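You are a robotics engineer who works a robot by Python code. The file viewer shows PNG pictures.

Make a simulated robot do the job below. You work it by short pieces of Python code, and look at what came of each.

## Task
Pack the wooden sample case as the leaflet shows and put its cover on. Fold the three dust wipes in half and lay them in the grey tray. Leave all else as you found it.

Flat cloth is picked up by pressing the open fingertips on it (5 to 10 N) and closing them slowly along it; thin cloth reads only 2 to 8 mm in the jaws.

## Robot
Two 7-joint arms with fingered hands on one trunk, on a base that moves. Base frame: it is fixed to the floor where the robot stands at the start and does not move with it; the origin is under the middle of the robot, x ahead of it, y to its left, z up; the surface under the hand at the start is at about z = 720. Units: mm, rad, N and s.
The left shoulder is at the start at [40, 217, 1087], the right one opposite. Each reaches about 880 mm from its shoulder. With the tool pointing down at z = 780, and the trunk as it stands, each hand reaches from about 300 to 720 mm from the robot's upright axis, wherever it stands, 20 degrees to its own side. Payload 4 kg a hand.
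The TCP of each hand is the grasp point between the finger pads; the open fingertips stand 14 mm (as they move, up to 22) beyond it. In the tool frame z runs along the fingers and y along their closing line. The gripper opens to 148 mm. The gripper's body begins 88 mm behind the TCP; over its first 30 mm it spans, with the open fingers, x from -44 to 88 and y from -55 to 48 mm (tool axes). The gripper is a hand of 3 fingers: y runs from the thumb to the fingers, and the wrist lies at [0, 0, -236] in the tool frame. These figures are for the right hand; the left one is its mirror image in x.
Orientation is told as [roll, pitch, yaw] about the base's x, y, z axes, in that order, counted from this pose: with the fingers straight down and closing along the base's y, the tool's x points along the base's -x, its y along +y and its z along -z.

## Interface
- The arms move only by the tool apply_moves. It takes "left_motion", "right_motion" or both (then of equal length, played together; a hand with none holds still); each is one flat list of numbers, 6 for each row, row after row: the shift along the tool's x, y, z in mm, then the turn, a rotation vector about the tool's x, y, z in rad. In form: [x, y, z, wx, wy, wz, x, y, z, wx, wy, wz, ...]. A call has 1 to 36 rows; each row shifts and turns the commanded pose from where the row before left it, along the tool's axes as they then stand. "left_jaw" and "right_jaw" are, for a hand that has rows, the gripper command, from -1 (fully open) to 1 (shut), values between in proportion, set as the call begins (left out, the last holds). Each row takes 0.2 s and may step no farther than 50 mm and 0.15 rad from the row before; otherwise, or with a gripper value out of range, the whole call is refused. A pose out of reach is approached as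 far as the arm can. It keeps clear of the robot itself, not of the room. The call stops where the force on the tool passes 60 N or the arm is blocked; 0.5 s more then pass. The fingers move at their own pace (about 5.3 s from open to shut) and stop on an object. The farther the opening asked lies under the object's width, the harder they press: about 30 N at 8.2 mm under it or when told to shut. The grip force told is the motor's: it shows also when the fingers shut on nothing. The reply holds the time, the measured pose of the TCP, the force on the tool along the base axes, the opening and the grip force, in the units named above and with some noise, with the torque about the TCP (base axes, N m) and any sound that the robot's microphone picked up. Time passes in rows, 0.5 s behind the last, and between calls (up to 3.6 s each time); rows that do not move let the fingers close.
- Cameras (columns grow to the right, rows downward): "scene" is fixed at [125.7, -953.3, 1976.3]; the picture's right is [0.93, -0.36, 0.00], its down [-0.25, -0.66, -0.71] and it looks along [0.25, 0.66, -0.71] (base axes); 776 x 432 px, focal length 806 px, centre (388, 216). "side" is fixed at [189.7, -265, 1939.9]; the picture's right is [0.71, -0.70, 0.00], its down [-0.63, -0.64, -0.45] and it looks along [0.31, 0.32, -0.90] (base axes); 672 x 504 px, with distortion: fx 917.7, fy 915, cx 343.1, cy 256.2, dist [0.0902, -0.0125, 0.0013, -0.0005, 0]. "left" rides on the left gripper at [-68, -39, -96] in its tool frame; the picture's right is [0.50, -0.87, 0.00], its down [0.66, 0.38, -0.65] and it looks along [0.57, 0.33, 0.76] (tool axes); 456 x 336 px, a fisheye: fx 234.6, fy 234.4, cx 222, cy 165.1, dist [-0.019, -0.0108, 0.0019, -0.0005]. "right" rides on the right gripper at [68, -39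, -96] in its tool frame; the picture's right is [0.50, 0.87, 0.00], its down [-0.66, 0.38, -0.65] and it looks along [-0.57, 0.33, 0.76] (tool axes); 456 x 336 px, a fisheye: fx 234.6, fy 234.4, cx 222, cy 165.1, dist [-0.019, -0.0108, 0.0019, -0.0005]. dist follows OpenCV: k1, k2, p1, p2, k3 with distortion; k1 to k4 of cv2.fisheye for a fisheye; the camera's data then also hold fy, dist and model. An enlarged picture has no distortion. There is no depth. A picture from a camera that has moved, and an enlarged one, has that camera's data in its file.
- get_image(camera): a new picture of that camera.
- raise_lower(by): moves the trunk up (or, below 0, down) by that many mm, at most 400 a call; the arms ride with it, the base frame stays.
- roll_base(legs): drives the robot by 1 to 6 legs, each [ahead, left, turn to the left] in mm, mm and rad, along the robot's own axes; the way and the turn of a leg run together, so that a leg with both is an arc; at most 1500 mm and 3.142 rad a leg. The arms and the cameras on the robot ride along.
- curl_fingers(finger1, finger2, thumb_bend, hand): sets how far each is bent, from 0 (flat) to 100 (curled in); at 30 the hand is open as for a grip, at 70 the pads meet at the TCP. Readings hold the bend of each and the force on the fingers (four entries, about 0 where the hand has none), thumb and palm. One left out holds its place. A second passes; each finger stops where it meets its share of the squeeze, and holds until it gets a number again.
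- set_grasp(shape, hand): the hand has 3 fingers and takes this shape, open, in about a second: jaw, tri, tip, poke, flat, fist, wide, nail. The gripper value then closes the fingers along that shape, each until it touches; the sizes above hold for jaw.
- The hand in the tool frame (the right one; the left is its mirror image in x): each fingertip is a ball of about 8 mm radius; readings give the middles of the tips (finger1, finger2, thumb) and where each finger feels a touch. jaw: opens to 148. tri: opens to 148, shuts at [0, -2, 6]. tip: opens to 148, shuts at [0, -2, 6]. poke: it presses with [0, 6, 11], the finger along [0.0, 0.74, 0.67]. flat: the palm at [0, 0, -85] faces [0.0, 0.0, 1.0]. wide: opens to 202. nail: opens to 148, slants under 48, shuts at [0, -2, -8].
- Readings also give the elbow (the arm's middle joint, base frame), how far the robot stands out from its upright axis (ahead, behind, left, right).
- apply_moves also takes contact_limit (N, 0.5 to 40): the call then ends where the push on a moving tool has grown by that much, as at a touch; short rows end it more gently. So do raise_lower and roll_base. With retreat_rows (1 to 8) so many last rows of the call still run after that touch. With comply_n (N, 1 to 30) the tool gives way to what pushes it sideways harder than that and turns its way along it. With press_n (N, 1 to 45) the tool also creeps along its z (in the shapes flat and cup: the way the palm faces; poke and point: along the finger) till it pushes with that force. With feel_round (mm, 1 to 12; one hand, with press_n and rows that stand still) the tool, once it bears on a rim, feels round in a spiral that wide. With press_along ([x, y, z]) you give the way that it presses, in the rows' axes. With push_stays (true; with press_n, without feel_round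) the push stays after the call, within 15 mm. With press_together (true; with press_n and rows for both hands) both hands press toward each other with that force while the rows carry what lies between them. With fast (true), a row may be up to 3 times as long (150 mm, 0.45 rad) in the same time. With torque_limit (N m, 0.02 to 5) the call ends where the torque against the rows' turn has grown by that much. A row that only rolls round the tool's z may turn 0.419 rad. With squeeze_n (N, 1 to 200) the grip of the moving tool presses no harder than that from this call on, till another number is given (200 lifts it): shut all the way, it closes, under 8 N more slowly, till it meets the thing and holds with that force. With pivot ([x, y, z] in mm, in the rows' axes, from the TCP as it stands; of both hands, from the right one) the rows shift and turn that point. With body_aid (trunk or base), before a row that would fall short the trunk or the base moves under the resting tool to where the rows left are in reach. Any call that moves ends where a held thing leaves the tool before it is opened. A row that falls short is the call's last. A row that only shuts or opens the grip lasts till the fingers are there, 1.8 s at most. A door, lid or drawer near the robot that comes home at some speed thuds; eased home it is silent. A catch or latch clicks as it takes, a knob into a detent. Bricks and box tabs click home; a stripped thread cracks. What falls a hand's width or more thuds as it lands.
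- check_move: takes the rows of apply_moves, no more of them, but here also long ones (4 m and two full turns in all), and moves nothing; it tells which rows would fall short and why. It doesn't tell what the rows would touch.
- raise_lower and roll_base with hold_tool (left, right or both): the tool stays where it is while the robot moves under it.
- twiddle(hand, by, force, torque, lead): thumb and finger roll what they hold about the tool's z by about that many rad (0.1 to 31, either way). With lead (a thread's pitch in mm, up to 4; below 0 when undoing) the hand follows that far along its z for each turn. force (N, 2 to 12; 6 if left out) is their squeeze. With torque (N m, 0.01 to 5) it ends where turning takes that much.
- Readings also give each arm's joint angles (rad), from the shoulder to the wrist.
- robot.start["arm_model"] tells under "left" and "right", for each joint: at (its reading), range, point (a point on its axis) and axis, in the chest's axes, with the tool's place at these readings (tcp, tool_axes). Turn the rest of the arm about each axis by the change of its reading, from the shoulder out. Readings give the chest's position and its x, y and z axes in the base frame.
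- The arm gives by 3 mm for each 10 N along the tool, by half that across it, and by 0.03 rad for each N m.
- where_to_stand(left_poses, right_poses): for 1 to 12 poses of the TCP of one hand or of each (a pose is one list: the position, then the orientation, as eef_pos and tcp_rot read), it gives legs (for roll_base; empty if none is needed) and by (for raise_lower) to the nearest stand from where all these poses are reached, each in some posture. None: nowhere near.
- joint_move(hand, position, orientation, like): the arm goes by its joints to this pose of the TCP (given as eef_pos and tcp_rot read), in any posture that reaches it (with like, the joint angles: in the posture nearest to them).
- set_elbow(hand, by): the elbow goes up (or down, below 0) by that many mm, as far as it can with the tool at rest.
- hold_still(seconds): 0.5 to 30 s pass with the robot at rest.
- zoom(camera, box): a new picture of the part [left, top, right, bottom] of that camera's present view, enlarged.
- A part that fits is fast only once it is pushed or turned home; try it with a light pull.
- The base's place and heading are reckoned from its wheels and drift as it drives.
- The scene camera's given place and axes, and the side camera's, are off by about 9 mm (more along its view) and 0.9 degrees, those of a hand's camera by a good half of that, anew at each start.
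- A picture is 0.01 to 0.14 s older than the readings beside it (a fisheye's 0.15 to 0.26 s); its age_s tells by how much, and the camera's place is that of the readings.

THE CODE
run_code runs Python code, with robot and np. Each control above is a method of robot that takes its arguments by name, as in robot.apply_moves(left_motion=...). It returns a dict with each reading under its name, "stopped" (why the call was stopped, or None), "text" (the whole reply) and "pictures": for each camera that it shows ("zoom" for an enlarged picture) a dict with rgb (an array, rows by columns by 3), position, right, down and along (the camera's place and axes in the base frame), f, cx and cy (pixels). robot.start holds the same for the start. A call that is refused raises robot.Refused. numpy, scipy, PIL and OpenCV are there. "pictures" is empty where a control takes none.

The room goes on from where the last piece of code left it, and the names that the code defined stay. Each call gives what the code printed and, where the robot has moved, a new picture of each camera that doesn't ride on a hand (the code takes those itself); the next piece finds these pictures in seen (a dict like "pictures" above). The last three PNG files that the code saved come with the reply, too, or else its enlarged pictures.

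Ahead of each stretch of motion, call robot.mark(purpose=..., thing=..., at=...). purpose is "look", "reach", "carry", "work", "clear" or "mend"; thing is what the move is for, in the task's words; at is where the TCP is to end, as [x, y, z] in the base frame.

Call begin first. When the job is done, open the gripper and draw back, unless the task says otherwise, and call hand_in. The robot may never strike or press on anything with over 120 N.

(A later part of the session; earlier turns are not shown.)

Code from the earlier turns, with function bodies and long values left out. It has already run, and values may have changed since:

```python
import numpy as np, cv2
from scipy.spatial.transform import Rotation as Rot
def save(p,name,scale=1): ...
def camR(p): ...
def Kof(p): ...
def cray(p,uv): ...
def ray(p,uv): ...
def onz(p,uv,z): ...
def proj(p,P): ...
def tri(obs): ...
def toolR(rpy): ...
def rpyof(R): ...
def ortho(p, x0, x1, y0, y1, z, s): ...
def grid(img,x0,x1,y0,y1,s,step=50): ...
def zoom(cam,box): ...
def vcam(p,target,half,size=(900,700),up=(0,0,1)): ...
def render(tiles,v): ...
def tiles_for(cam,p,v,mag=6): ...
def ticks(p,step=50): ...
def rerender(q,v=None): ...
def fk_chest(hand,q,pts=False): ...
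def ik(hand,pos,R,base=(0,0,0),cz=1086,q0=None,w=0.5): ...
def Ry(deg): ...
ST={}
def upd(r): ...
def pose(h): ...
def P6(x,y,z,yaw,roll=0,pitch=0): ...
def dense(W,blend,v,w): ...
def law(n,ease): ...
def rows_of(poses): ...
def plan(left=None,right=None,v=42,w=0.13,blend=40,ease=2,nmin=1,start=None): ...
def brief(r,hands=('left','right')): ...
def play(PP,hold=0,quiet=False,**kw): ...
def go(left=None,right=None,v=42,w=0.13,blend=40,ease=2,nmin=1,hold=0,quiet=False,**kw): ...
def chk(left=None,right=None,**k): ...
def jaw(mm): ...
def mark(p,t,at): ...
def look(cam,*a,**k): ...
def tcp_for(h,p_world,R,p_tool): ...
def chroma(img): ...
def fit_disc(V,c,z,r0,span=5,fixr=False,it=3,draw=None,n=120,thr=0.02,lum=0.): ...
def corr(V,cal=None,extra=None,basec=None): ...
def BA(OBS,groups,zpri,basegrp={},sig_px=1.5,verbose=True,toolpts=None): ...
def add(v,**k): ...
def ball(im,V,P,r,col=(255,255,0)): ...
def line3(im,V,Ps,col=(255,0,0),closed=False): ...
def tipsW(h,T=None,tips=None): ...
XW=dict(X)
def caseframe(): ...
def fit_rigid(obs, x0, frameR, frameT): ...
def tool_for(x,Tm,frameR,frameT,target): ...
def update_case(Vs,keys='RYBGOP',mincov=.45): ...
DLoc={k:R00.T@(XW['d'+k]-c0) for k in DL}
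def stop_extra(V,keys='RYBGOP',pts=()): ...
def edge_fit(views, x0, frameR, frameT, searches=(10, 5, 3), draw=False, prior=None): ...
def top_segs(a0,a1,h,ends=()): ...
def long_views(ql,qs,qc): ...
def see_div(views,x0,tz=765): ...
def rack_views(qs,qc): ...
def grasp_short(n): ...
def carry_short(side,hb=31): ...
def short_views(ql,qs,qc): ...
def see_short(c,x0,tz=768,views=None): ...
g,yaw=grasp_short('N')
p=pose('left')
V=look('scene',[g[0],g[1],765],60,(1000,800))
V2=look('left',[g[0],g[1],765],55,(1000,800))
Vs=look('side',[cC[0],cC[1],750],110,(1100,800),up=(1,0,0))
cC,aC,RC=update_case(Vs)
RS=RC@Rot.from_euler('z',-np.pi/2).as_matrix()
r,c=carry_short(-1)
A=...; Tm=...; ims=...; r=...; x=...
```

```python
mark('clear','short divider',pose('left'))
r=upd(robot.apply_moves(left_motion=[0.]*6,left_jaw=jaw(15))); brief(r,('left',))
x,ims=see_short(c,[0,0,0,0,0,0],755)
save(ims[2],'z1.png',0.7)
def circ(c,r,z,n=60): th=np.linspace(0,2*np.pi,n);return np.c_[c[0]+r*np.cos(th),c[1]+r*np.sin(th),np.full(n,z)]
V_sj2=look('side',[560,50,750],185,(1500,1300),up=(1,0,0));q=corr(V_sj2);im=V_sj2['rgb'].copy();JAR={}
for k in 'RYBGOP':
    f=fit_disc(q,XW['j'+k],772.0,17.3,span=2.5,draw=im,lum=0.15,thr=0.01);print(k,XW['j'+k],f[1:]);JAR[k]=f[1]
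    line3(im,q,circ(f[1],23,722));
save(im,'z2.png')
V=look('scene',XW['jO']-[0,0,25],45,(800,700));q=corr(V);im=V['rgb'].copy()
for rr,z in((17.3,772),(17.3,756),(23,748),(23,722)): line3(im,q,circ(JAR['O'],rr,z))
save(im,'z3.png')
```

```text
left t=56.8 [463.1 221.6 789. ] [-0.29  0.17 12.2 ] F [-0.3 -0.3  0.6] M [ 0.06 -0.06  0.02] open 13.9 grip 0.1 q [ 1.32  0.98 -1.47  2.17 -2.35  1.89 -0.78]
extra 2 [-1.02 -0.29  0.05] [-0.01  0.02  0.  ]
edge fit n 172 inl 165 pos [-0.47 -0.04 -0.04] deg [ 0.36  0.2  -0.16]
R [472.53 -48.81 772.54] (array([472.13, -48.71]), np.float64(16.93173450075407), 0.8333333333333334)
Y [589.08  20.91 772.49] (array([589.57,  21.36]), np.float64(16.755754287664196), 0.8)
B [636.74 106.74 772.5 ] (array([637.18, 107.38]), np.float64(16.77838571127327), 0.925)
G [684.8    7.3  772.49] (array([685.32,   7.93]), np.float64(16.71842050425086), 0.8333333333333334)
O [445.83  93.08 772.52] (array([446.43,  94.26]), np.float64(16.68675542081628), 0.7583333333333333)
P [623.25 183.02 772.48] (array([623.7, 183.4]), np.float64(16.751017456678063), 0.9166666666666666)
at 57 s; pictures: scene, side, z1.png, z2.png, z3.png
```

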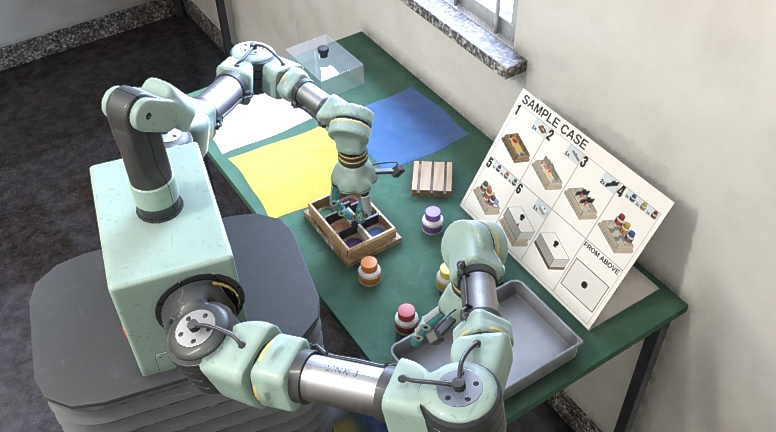

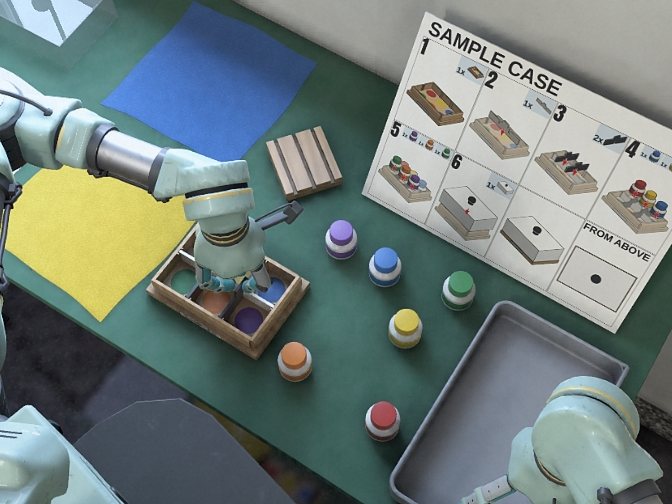

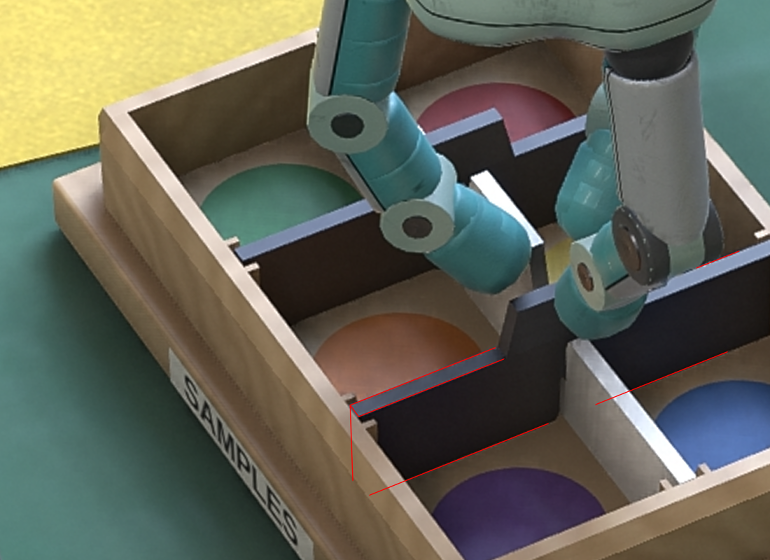

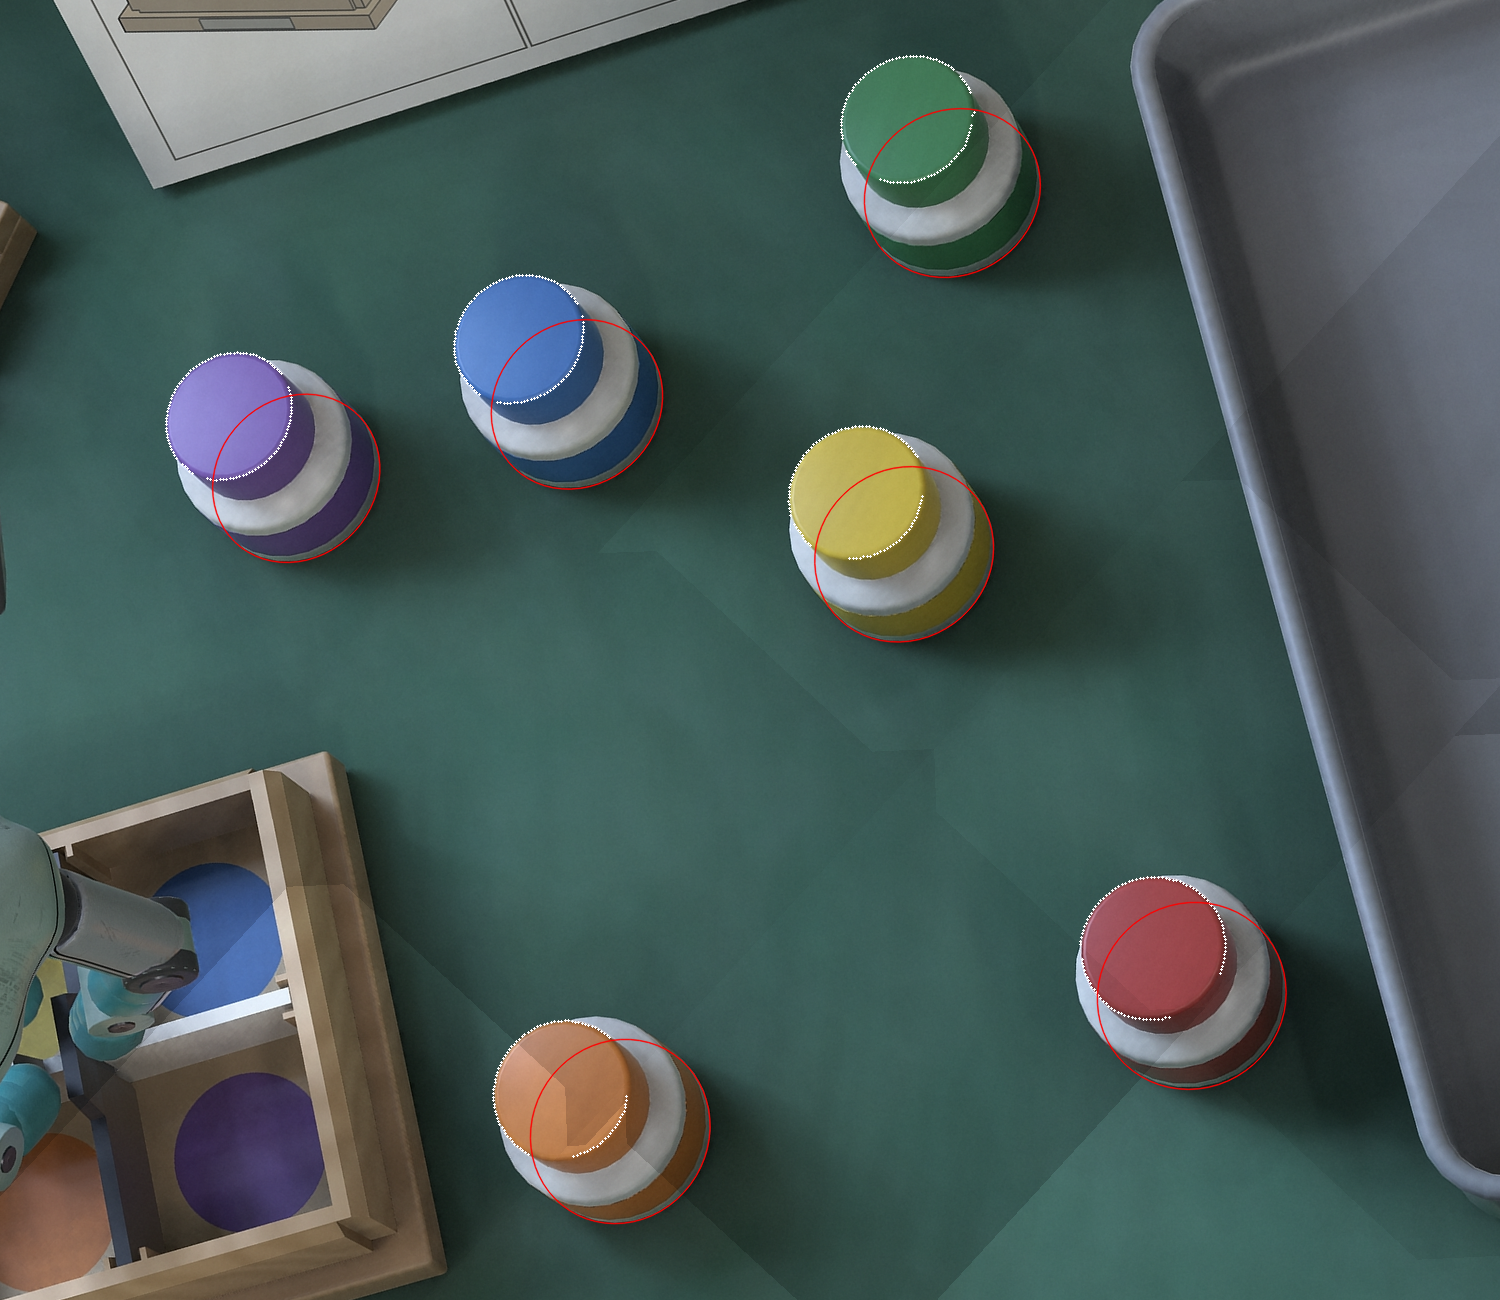

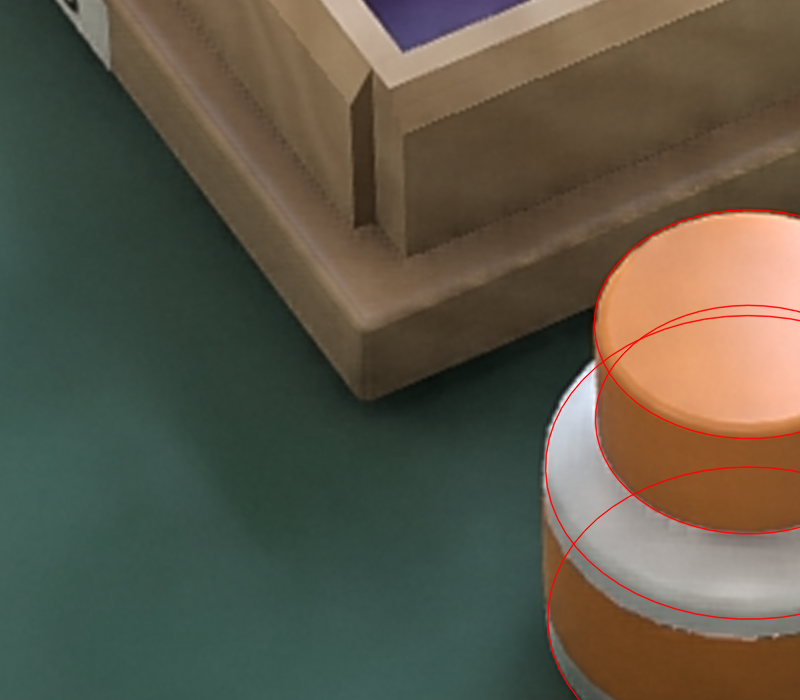

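```python
for k in 'RYBGOP': JAR[k]=(JAR[k]+XW['j'+k][:2])/2
PSI=66.;ZG=773.5
NAME={'R':'red jar','Y':'yellow jar','B':'blue jar','G':'green jar','O':'orange jar','P':'purple jar'}
def reach_jar(k,zt=825,op=50):
    p=pose('left');j=JAR[k];g=P6(j[0],j[1],ZG,PSI)
    Lw=[np.r_[p[:2],zt,p[3:]],P6(j[0],j[1],zt,PSI),P6(j[0],j[1],ZG+22,PSI)]
    chk(left=Lw+[g],v=38,blend=[20,22,1])
    mark('reach',NAME[k],g)
    go(left=Lw,v=38,blend=[20,22],ease=3,left_jaw=jaw(op),quiet=True)
    return go(left=[g],v=10,ease=1)
r=reach_jar('B')
V2=look('left',[*JAR['B'],765],55,(1000,800));save(V2,'z1.png',0.7)
V=look('side',[*JAR['B'],765],60,(1000,800),up=(1,0,0));save(V,'z2.png',0.7)
```

```text
12 rows every row is in reach
left fingertips at the last pose, as now bent (base frame): [[636.0, 122.0, 767.0], [626.0, 99.0, 767.0], [651.0, 101.0, 767.0]]
left t=61.0 [637.2 107.1 773.7] [ 0.11  0.23 65.83] F [0.2 0.  0.4] M [-0.02  0.02  0.02] open 50.2 grip 0.1 q [ 1.31  0.43 -1.35  1.37 -2.47  1.98 -0.17]
at 61 s; pictures: scene, side, z1.png, z2.png
```

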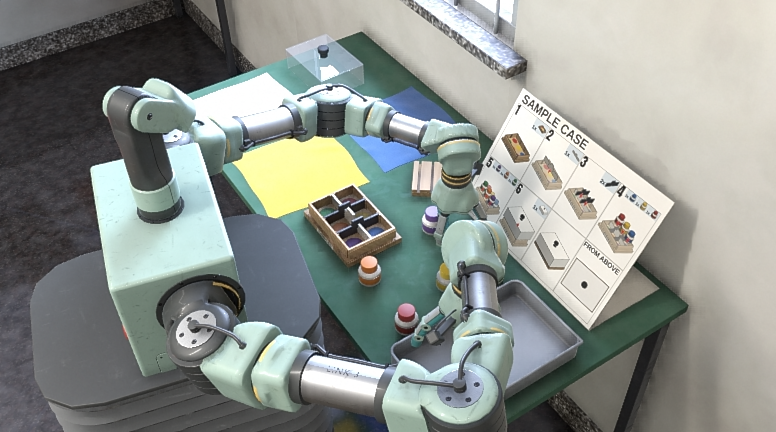

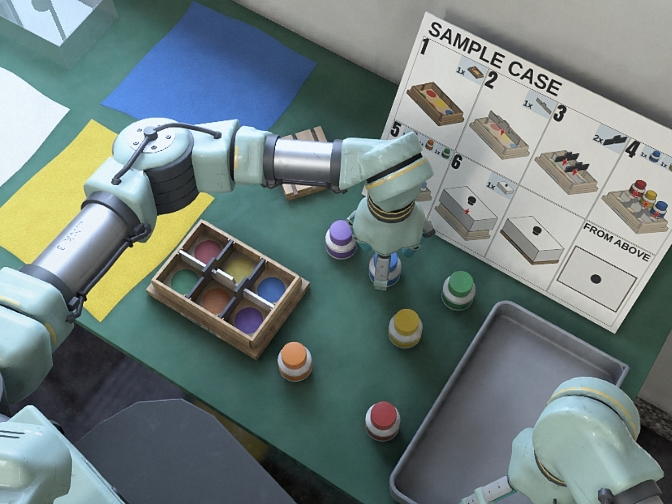

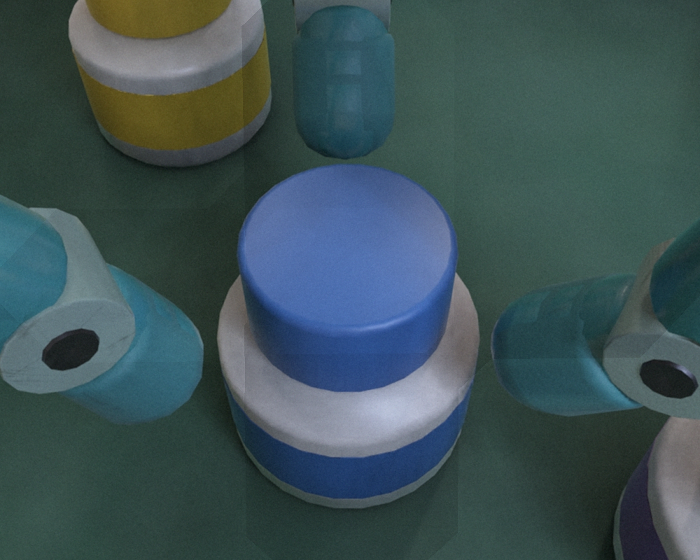

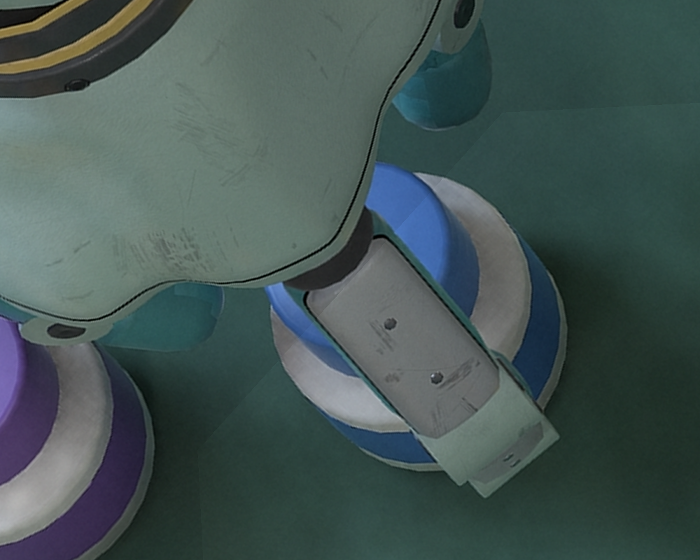

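```python
def circum(T):
    T=np.array(T)[:,:2];so=np.linalg.solve(np.c_[2*T,np.ones(3)],(T**2).sum(1));return so[:2],np.sqrt(so[2]+so[:2]@so[:2])
def grip_jar():
    r=upd(robot.apply_moves(left_motion=[0.]*6,left_jaw=1,squeeze_n=14)); brief(r,('left',)); print(ST['left_fingertips'],circum(ST['left_fingertips']),ST['left_finger forces'])
    assert 25<ST['left_opening']<40
def over_cell(k,off,zc=846,zh=822,hold=2):
    p=pose('left');c=cC+RC@DLoc[k];h=tcp_for('left',[c[0]+0.7,c[1],zh],Ry(PSI),[off[0],off[1],0])
    Lw=[np.r_[p[:2],zc,p[3:]],P6(h[0],h[1],zc,PSI),P6(*h,PSI)]
    mark('carry',NAME[k],[h[0],h[1],790])
    return go(left=Lw,v=34,blend=[28,12],ease=3,hold=hold),c
def jar_in_tool():
    T=pose('left');V=look('left',T[:3]-[0,0,15],55,(1000,800));q=corr(V);im=V['rgb'].copy()
    return V,q,im
grip_jar()
off=circum(ST['left_fingertips'])[0]
r,c=over_cell('B',off,zh=822,hold=3)
V,q,im=jar_in_tool();e=stop_extra(look('left',cC,110,(1000,800))) if False else None
Vc=look('scene',c+[0,0,45],70,(1000,800));Vs=look('side',c+[0,0,40],70,(1000,800),up=(1,0,0))
zb=pose('left')[2]-(773.7-720.9)
for W,n in((V,'z1'),(Vc,'z2'),(Vs,'z3')):
    q=corr(W);im=W['rgb'].copy()
    for rr,z in((17,zb+51.3),(23,zb+1)): line3(im,q,circ(c,rr,z))
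    save(im,n+'.png',0.8)
```

```text
left t=62.7 [637.4 106.8 773.1] [ 0.17  0.23 65.83] F [-0.2  0.1  0.4] M [-0.02 -0.05  0.02] open 29.2 grip 13.9 q [ 1.31  0.43 -1.35  1.37 -2.47  1.98 -0.17]
[[-18.4, 11.1, 5.1], [19.2, 12.3, 4.4], [0.0, -19.4, 5.1]] (array([0.71, 1.83]), np.float64(21.243514022464456)) [12.1, 12.6, 0.0, 0.0, 12.5, 0.0]
left t=65.6 [499.5 197.1 821.5] [-0.17  0.   66.18] F [-0.2  0.2 -0.1] M [-0.02 -0.05  0.03] open 29.2 grip 14.0 q [ 1.29  0.86 -1.29  2.05 -2.43  2.11  0.02]
at 66 s; pictures: scene, side, z1.png, z2.png, z3.png
```

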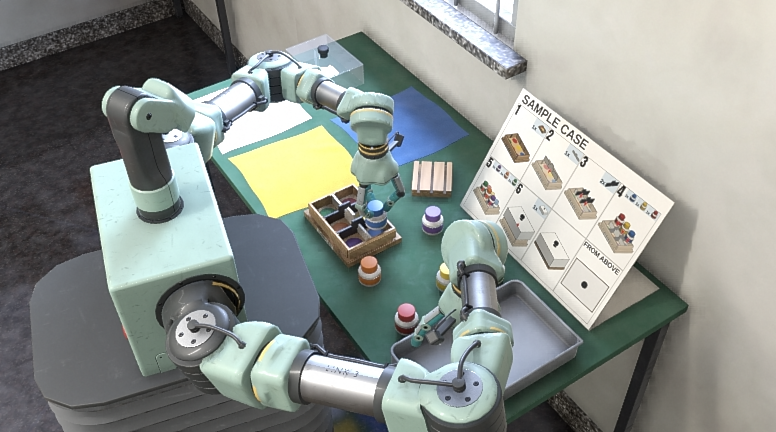

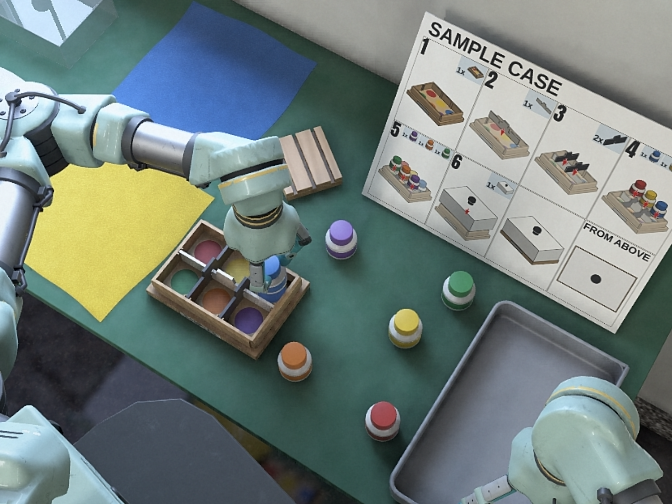

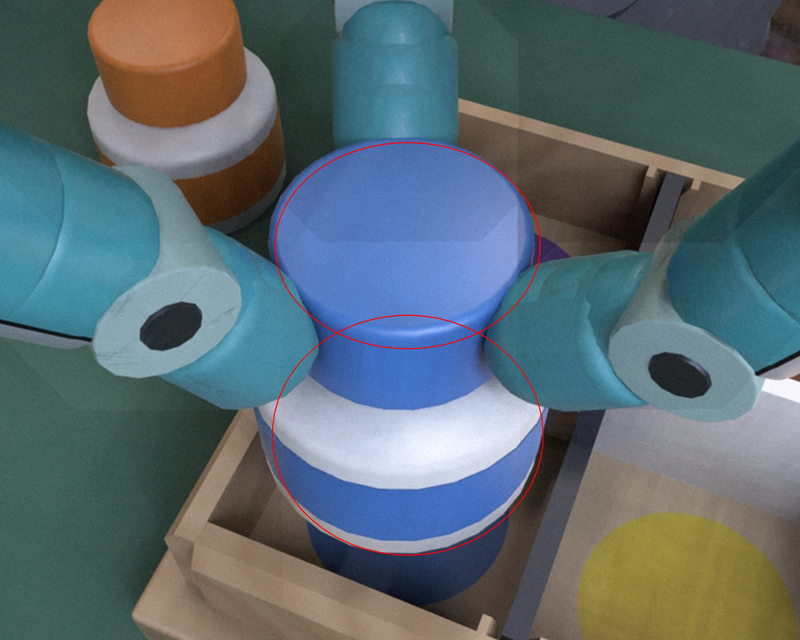

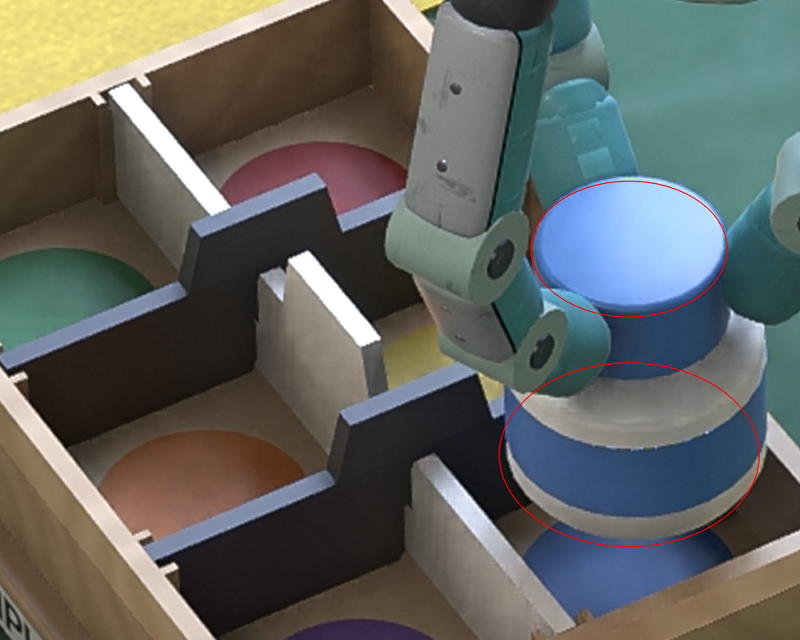

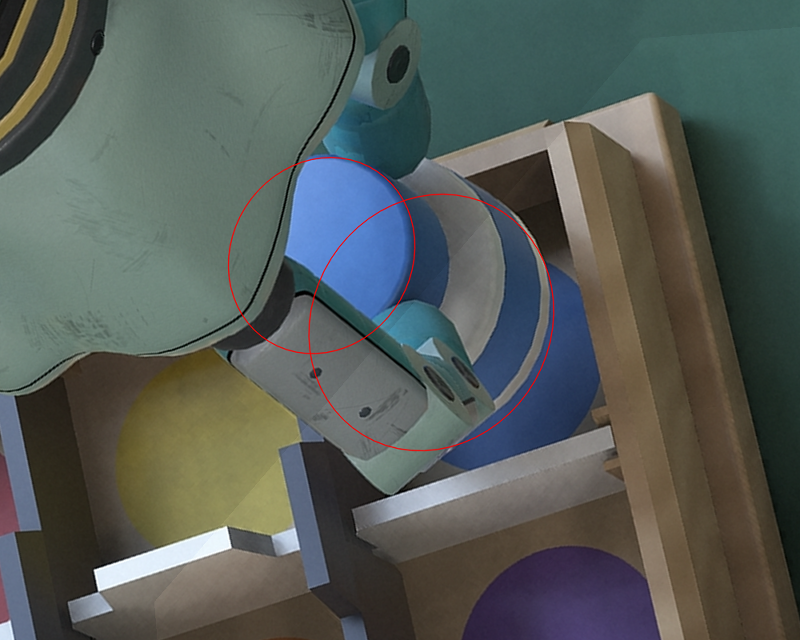

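```python
def lower_jar(k,dx=(0,0),zf=787.5):
    p=pose('left');A=p.copy();A[:2]+=dx;A[2]=zf;M=A.copy();M[2]=p[2]-5
    r=go(left=[M,A],v=5,blend=2,ease=1,contact_limit=4)
    return r
def release_jar(k,op=44):
    mark('clear',NAME[k],pose('left'))
    r=upd(robot.apply_moves(left_motion=[0.]*6,left_jaw=jaw(op))); brief(r,('left',))
r=lower_jar('B',(-0.9,0))
if pose('left')[2]<791: release_jar('B')
Vc=look('scene',c+[0,0,25],70,(1000,800));save(Vc,'z1.png',0.8)
```

```text
left t=67.5 [498.9 196.7 788.6] [-0.17  0.   66.18] F [-0.1  0.1  2.1] M [ 0.03 -0.06  0.02] open 29.2 grip 14.0 q [ 1.22  0.85 -1.31  2.04 -2.47  2.05  0.04]
left t=68.7 [498.3 197.3 787.6] [-0.17  0.   66.18] F [0.  0.3 0.5] M [-0.04  0.01  0.02] open 44.5 grip 0.0 q [ 1.22  0.85 -1.31  2.04 -2.47  2.05  0.04]
at 69 s; pictures: scene, side, z1.png
```

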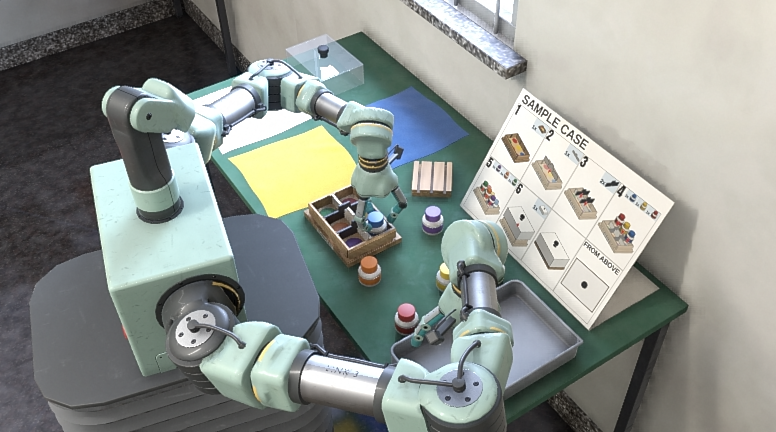

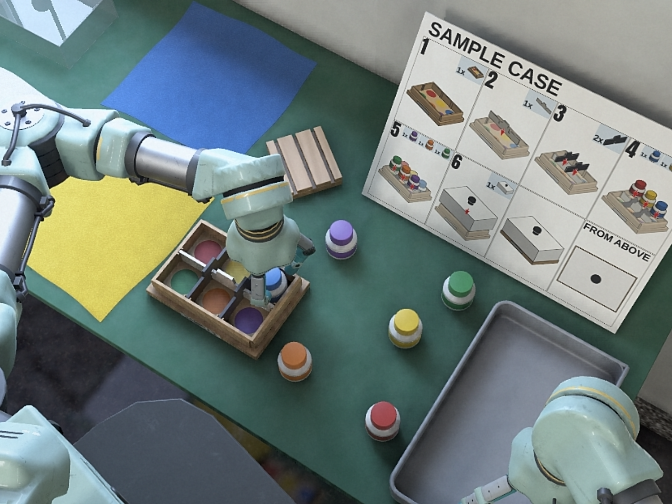

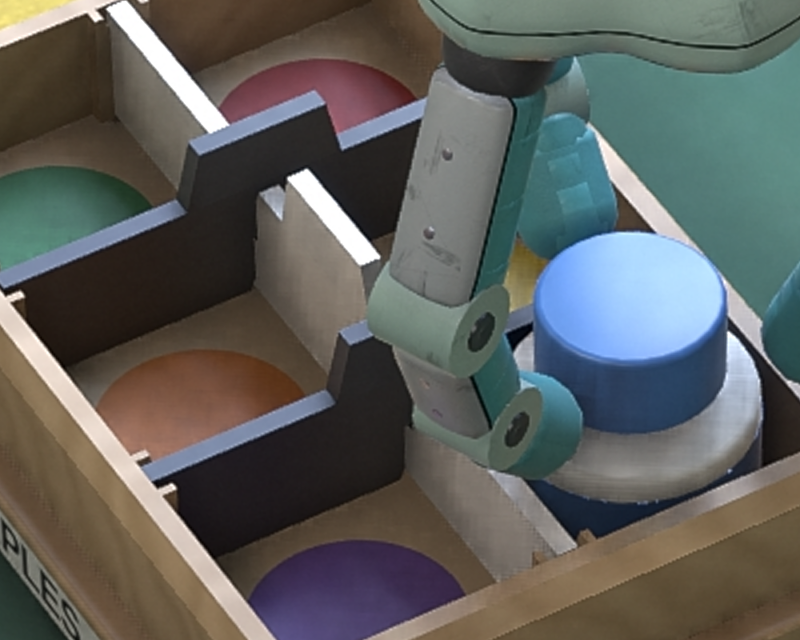

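```python
def pack(k,zf=788.0):
    reach_jar(k,zt=828,op=48)
    grip_jar()
    off=circum(ST['left_fingertips'])[0]*0.6
    p=pose('left');c=cC+RC@DLoc[k];h=tcp_for('left',[c[0]+0.3,c[1],820],Ry(PSI),[off[0],off[1],0])
    Lw=[np.r_[p[:2],850,p[3:]],P6(h[0],h[1],850,PSI),P6(*h,PSI)]
    mark('carry',NAME[k],[h[0],h[1],zf])
    r=go(left=Lw,v=34,blend=[28,14],ease=3,hold=1)
    assert not r['stopped'] and ST['left_opening']>25
    d=h[:2]-pose('left')[:2]
    r=lower_jar(k,d,zf)
    assert pose('left')[2]<791
    release_jar(k)
    Vc=look('scene',c+[0,0,25],90,(1000,800));save(Vc,'z1.png',0.7)
pack('Y')
```

```text
10 rows every row is in reach
left fingertips at the last pose, as now bent (base frame): [[586.0, 50.0, 767.0], [565.0, 4.0, 768.0], [617.0, 9.0, 767.0]]
left t=73.2 [589.8  22.3 773.5] [ 0.    0.   65.72] F [-0.2  0.   0.2] M [ 0.   -0.04  0.02] open 48.2 grip 0.1 q [ 1.31  0.32 -1.41  1.51 -2.48  2.    0.09]
left t=74.8 [589.8  22.5 773.4] [ 0.    0.   65.72] F [-0.2  0.1  0.3] M [-0.01 -0.03  0.02] open 29.5 grip 10.1 q [ 1.31  0.32 -1.41  1.52 -2.48  2.    0.09]
[[-17.9, 9.9, 5.0], [20.5, 13.2, 5.7], [0.1, -21.4, 6.0]] (array([2.24, 0.65]), np.float64(22.157520880315612)) [7.7, 8.6, 0.1, 0.0, 8.3, 0.0]
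left t=78.7 [485.6 253.1 820.5] [ 0.29  0.11 66.18] F [0.2 0.  0. ] M [0.   0.03 0.02] open 29.5 grip 9.5 q [ 1.32  1.02 -1.34  2.08 -2.35  2.02 -0.05]
left t=80.6 [486.1 252.5 788.9] [ 0.29  0.   66.18] F [-0.6  0.   2. ] M [ 0.   -0.06  0.03] open 29.5 grip 10.2 q [ 1.25  1.01 -1.36  2.06 -2.39  1.95 -0.02]
left t=82.0 [485.9 252.2 789.2] [ 0.29  0.11 66.18] F [0.2 0.6 3.2] M [-0.04 -0.01  0.  ] open 47.2 grip 0.1 q [ 1.25  1.01 -1.36  2.06 -2.38  1.95 -0.02]
at 82 s; pictures: scene, side, z1.png
```

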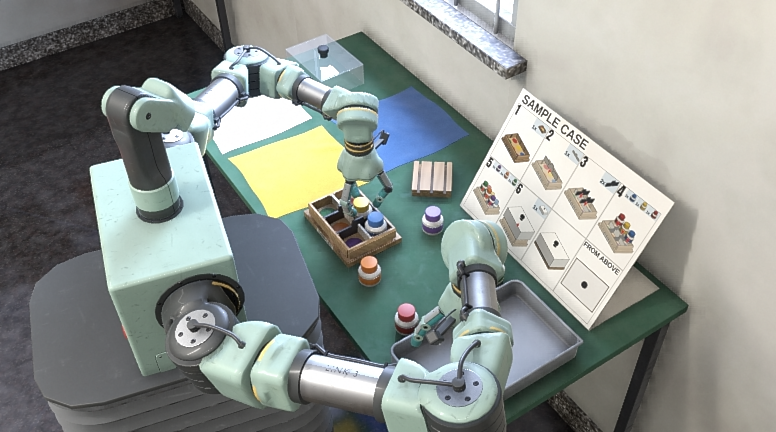

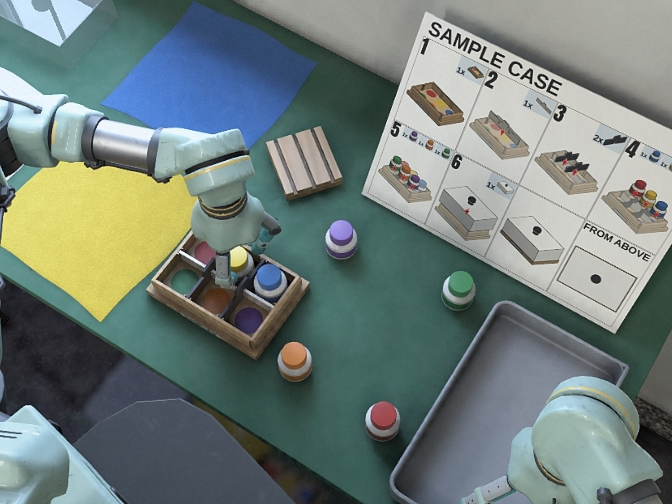

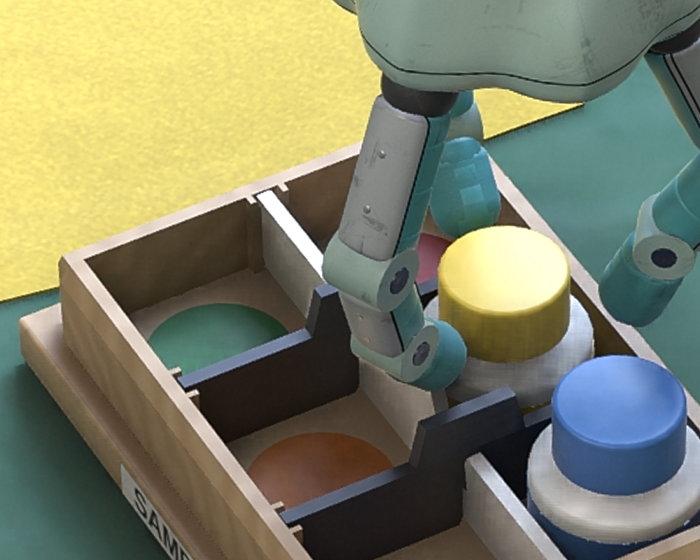

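```python
pack('R')
```

```text
13 rows every row is in reach
left fingertips at the last pose, as now bent (base frame): [[469.0, -19.0, 766.0], [445.0, -68.0, 767.0], [500.0, -61.0, 766.0]]
left t=87.2 [472.9 -48.8 773.3] [ 0.11 -0.11 65.72] F [-0.3  0.3  0.4] M [-0.05 -0.06  0.  ] open 48.8 grip 0.0 q [ 1.29  0.21 -1.48  1.86 -2.53  2.06  0.5 ]
left t=88.7 [472.8 -48.8 773.2] [ 0.   -0.11 65.72] F [0.1 0.  0.5] M [-0.01  0.01  0.01] open 31.0 grip 14.2 q [ 1.29  0.21 -1.48  1.86 -2.53  2.06  0.5 ]
[[-17.6, 10.7, 5.5], [20.3, 12.0, 4.7], [0.2, -20.1, 5.3]] (array([1.69, 1.31]), np.float64(21.459299883583444)) [11.5, 11.4, 0.1, 0.0, 11.1, 0.1]
left t=93.4 [473.7 307.1 819.3] [-0.11  0.   66.12] F [-0.2  0.5  0.2] M [-0.1  -0.04  0.01] open 30.8 grip 13.7 q [ 1.35  1.17 -1.4   2.07 -2.29  1.93 -0.14]
left t=95.5 [473.4 307.3 788.4] [-0.11  0.   66.12] F [-0.1  0.  -0.2] M [-0.01 -0.02  0.01] open 30.8 grip 14.0 q [ 1.28  1.16 -1.41  2.06 -2.31  1.85 -0.11]
left t=96.7 [473.2 307.3 788.6] [-0.11  0.   66.12] F [-0.3  0.1  0.1] M [-0.03 -0.06  0.01] open 45.9 grip 0.0 q [ 1.28  1.16 -1.41  2.06 -2.31  1.85 -0.11]
at 97 s; pictures: scene, side, z1.png
```

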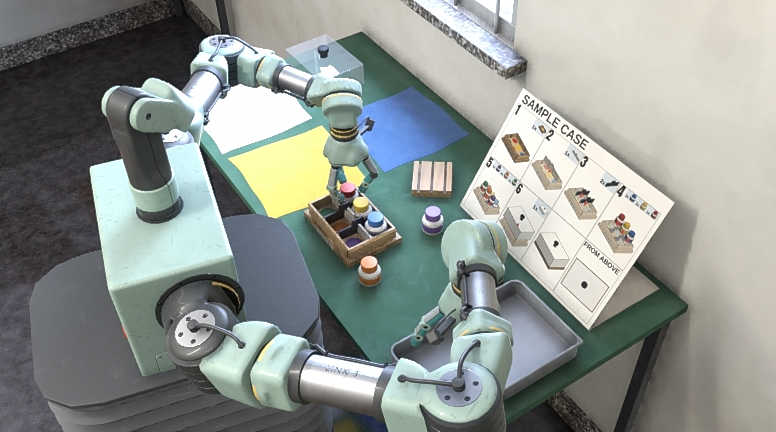

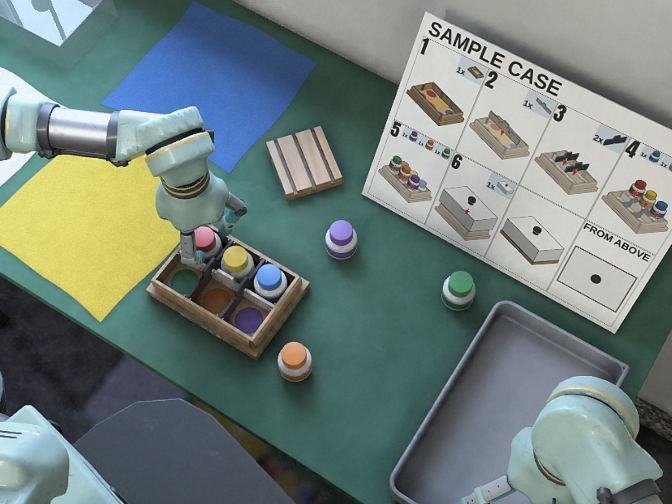

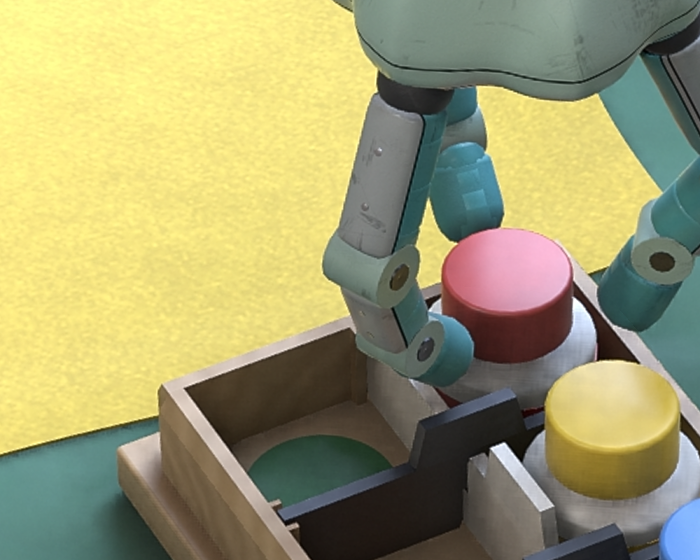

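```python
Vs=look('side',[cC[0],cC[1],750],110,(1100,800),up=(1,0,0));cC,aC,RC=update_case(Vs,'GOP',.35)
PSI=64.
pack('P')
```

```text
case 3 [457.68 245.75 736.91] 12.885635644939299
10 rows every row is in reach
left fingertips at the last pose, as now bent (base frame): [[622.0, 214.0, 767.0], [599.0, 167.0, 768.0], [650.0, 171.0, 768.0]]
left t=101.1 [623.4 183.8 774.3] [ 0.    0.   64.11] F [-0.1  0.3  0.6] M [-0.07 -0.01  0.02] open 49.3 grip 0.0 q [ 1.36  0.63 -1.45  1.48 -2.34  1.87 -0.21]
left t=102.8 [623.3 183.4 773.6] [ 0.    0.   64.11] F [-0.2  0.3  0.6] M [-0.07 -0.05  0.  ] open 32.0 grip 13.8 q [ 1.36  0.62 -1.45  1.48 -2.34  1.87 -0.21]
[[-17.7, 11.3, 4.8], [19.7, 10.8, 5.0], [0.5, -22.0, 5.0]] (array([ 0.85, -0.19]), np.float64(21.817557745149813)) [11.5, 11.6, 0.0, 0.0, 11.4, 0.1]
left t=105.5 [443.3 186.2 820.7] [ 0.29 -0.11 63.71] F [-0.1  0.   0.1] M [ 0.   -0.03  0.02] open 31.5 grip 14.2 q [ 1.33  0.9  -1.38  2.26 -2.37  2.05  0.2 ]
left t=107.5 [443.  185.5 789.4] [ 0.   -0.11 63.71] F [-0.1  0.6  3.1] M [ 0.   -0.07  0.02] open 31.3 grip 13.9 q [ 1.26  0.9  -1.41  2.25 -2.43  1.99  0.22]
left t=108.9 [444.  185.5 787.7] [-0.11 -0.11 63.71] F [-0.2  0.   0.4] M [-0.01 -0.03  0.03] open 42.8 grip 0.1 q [ 1.26  0.9  -1.41  2.25 -2.44  1.99  0.22]
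at 109 s; pictures: scene, side, z1.png
```

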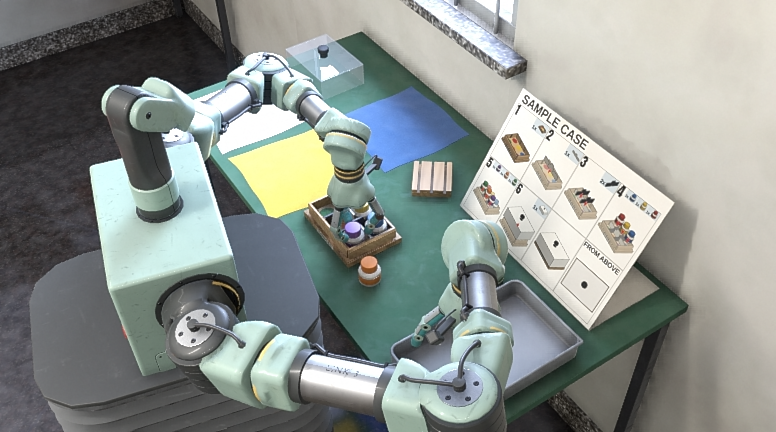

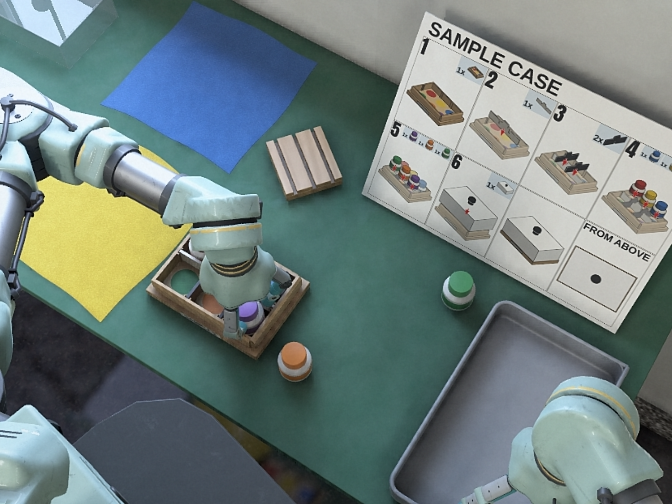

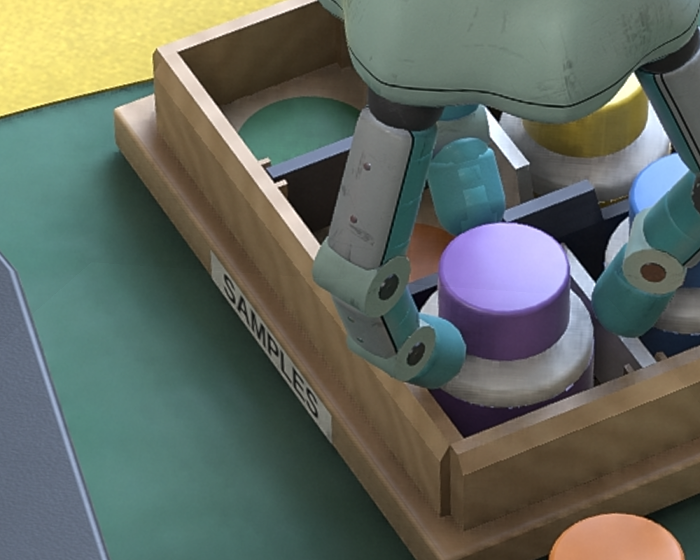

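```python
ZG=774.3;PSI=64.
release_jar.__defaults__=(41,)
pack('O',zf=789.6)
```

```text
7 rows every row is in reach
left fingertips at the last pose, as now bent (base frame): [[444.0, 123.0, 768.0], [421.0, 76.0, 769.0], [473.0, 80.0, 768.0]]
left t=111.8 [446.7  93.4 774.5] [-0.11 -0.11 64.17] F [0.1 0.1 0.3] M [-0.02  0.01  0.01] open 47.3 grip 0.0 q [ 1.26  0.62 -1.46  2.19 -2.51  2.04  0.41]
left t=113.1 [446.6  93.4 774.4] [-0.11 -0.11 64.17] F [-0.1  0.1  0.3] M [-0.02 -0.01  0.02] open 27.7 grip 9.6 q [ 1.26  0.62 -1.46  2.19 -2.51  2.04  0.41]
[[-20.1, 11.8, 5.9], [18.6, 11.6, 6.1], [0.3, -20.7, 7.1]] (array([-0.8 ,  1.26]), np.float64(21.987248565389347)) [8.3, 9.1, 0.1, 0.0, 9.4, 0.0]
left t=116.3 [431.6 238.7 819. ] [ 0.    0.17 64.23] F [-0.1  0.1 -0.1] M [-0.03 -0.01  0.01] open 28.3 grip 9.9 q [ 1.32  1.07 -1.38  2.29 -2.34  1.99  0.1 ]
left t=119.1 [430.1 239.3 789.9] [-0.11  0.11 64.23] F [-0.1 -0.2  1. ] M [ 0.   -0.06  0.02] open 27.2 grip 9.8 q [ 1.25  1.07 -1.4   2.28 -2.39  1.93  0.12]
left t=120.2 [429.9 239.5 789.6] [ 0.    0.11 64.23] F [-0.2  0.1  0.2] M [-0.01 -0.04  0.04] open 40.7 grip 0.1 q [ 1.25  1.07 -1.4   2.28 -2.39  1.93  0.12]
at 120 s; pictures: scene, side, z1.png
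```

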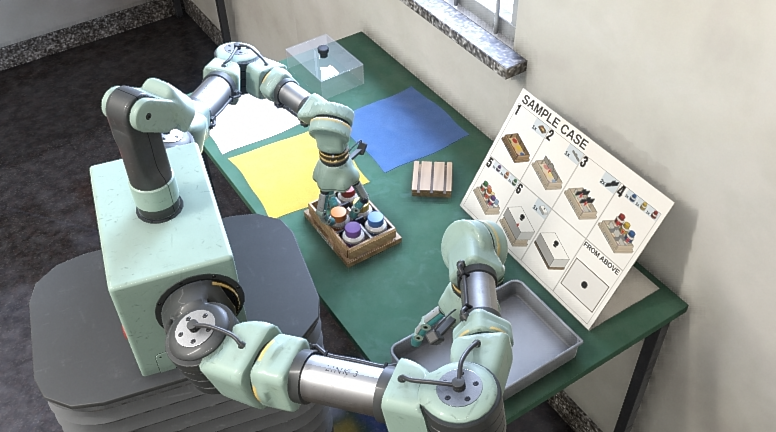

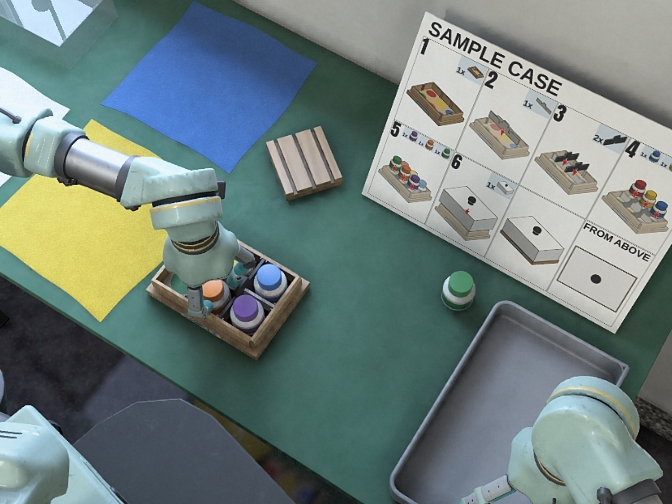

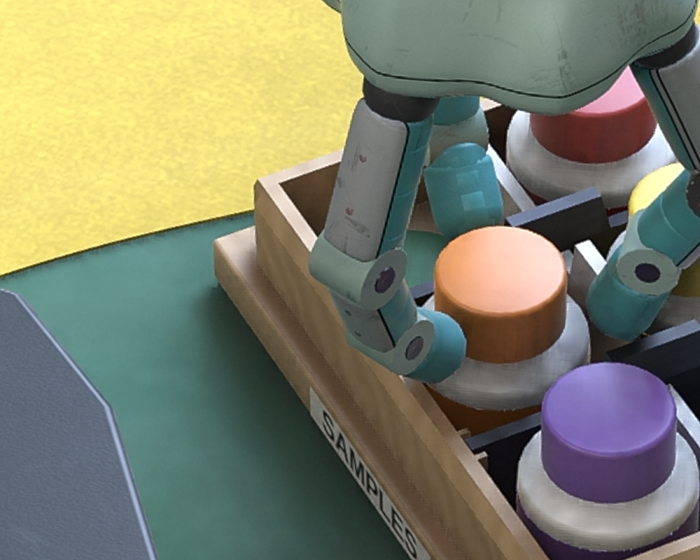

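```python
def rawcam(n):
    p=dict(robot.get_image(camera=n)['pictures'][n]);p['cam']=n;return corr(p)
qs=rawcam('side');qc=rawcam('scene')
TL,e1=tri([(qs,(427,12)),(qc,(523,88))]);BR,e2=tri([(qs,(615,333)),(qc,(590,330))]);BL=XW['LEAF'];print(TL,e1,BR,e2,BL)
nL=np.cross(BR-BL,TL-BL);nL/=np.linalg.norm(nL);nL*=np.sign(-nL[0]);print(nL)
g=np.r_[JAR['G'],773.5]
for nm,pt in [('cam',(-68,-39,-96)),('thumb knuckle',(0,-62,-35)),('finger knuckle',(-54,31,-30)),('body',(0,-55,-95)),('tip',(0,-40,6))]:
    print(nm,(g+Ry(64)@np.array(pt)-BL)@nL)
save(np.zeros((4,4,3)),'z1.png')
```

```text
[850.91 253.29 989.26] [0.54 0.54] [ 800.71 -184.88  722.64] [0.26 0.26] [706.75 223.73 726.65]
[-0.85 -0.2   0.49]
cam 67.57515807862552
thumb knuckle 59.767759034630444
finger knuckle 90.33810354043639
body 93.81915783007858
tip 54.592822048264004
at 120 s; pictures: none, as the robot has not moved
```

```python
ZG=773.7;PSI=64.
release_jar.__defaults__=(43,)
pack('G',zf=788.8)
```

```text
14 rows every row is in reach
left fingertips at the last pose, as now bent (base frame): [[683.0, 35.0, 768.0], [661.0, -10.0, 770.0], [711.0, -6.0, 768.0]]
left t=125.3 [684.6   8.8 773.9] [ 0.11  0.11 63.71] F [-0.2  0.1  0.5] M [-0.02 -0.06  0.03] open 49.1 grip 0.1 q [ 1.4   0.1  -1.46  0.91 -2.36  1.86 -0.25]
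left t=126.8 [684.5   8.9 773.6] [ 0.11  0.11 63.71] F [0.1 0.1 0.3] M [-0.02  0.02  0.03] open 29.3 grip 10.0 q [ 1.4   0.1  -1.46  0.91 -2.36  1.86 -0.25]
[[-18.2, 10.2, 5.8], [19.6, 12.0, 5.9], [-0.6, -22.4, 5.7]] (array([ 1.25, -0.35]), np.float64(22.124289443484308)) [7.7, 8.7, 0.0, 0.1, 8.5, 0.0]
left t=131.7 [419.2 294.7 820.2] [ 0.    0.11 63.71] F [-0.1  0.4 -0.3] M [-0.08 -0.02  0.03] open 30.1 grip 9.6 q [ 1.32  1.24 -1.39  2.28 -2.29  1.93 -0.05]
STOPPED: stopped in row 8 (left hand): the force on the tool changed by as much as was asked; the commanded pose now lies on the row's line, as far along as the tool got
left t=134.4 [418.1 294.5 790.2] [ 0.    0.11 63.71] F [-0.1  0.6  1.9] M [-0.05 -0.03  0.02] open 30.1 grip 14.0 q [ 1.24  1.24 -1.41  2.27 -2.33  1.85 -0.01]
left t=135.7 [417.9 294.5 789.7] [ 0.    0.11 63.71] F [-0.1  0.3  0.9] M [-0.07 -0.02  0.03] open 43.4 grip 0.0 q [ 1.24  1.24 -1.41  2.27 -2.33  1.85 -0.01]
at 136 s; pictures: scene, side, z1.png
```

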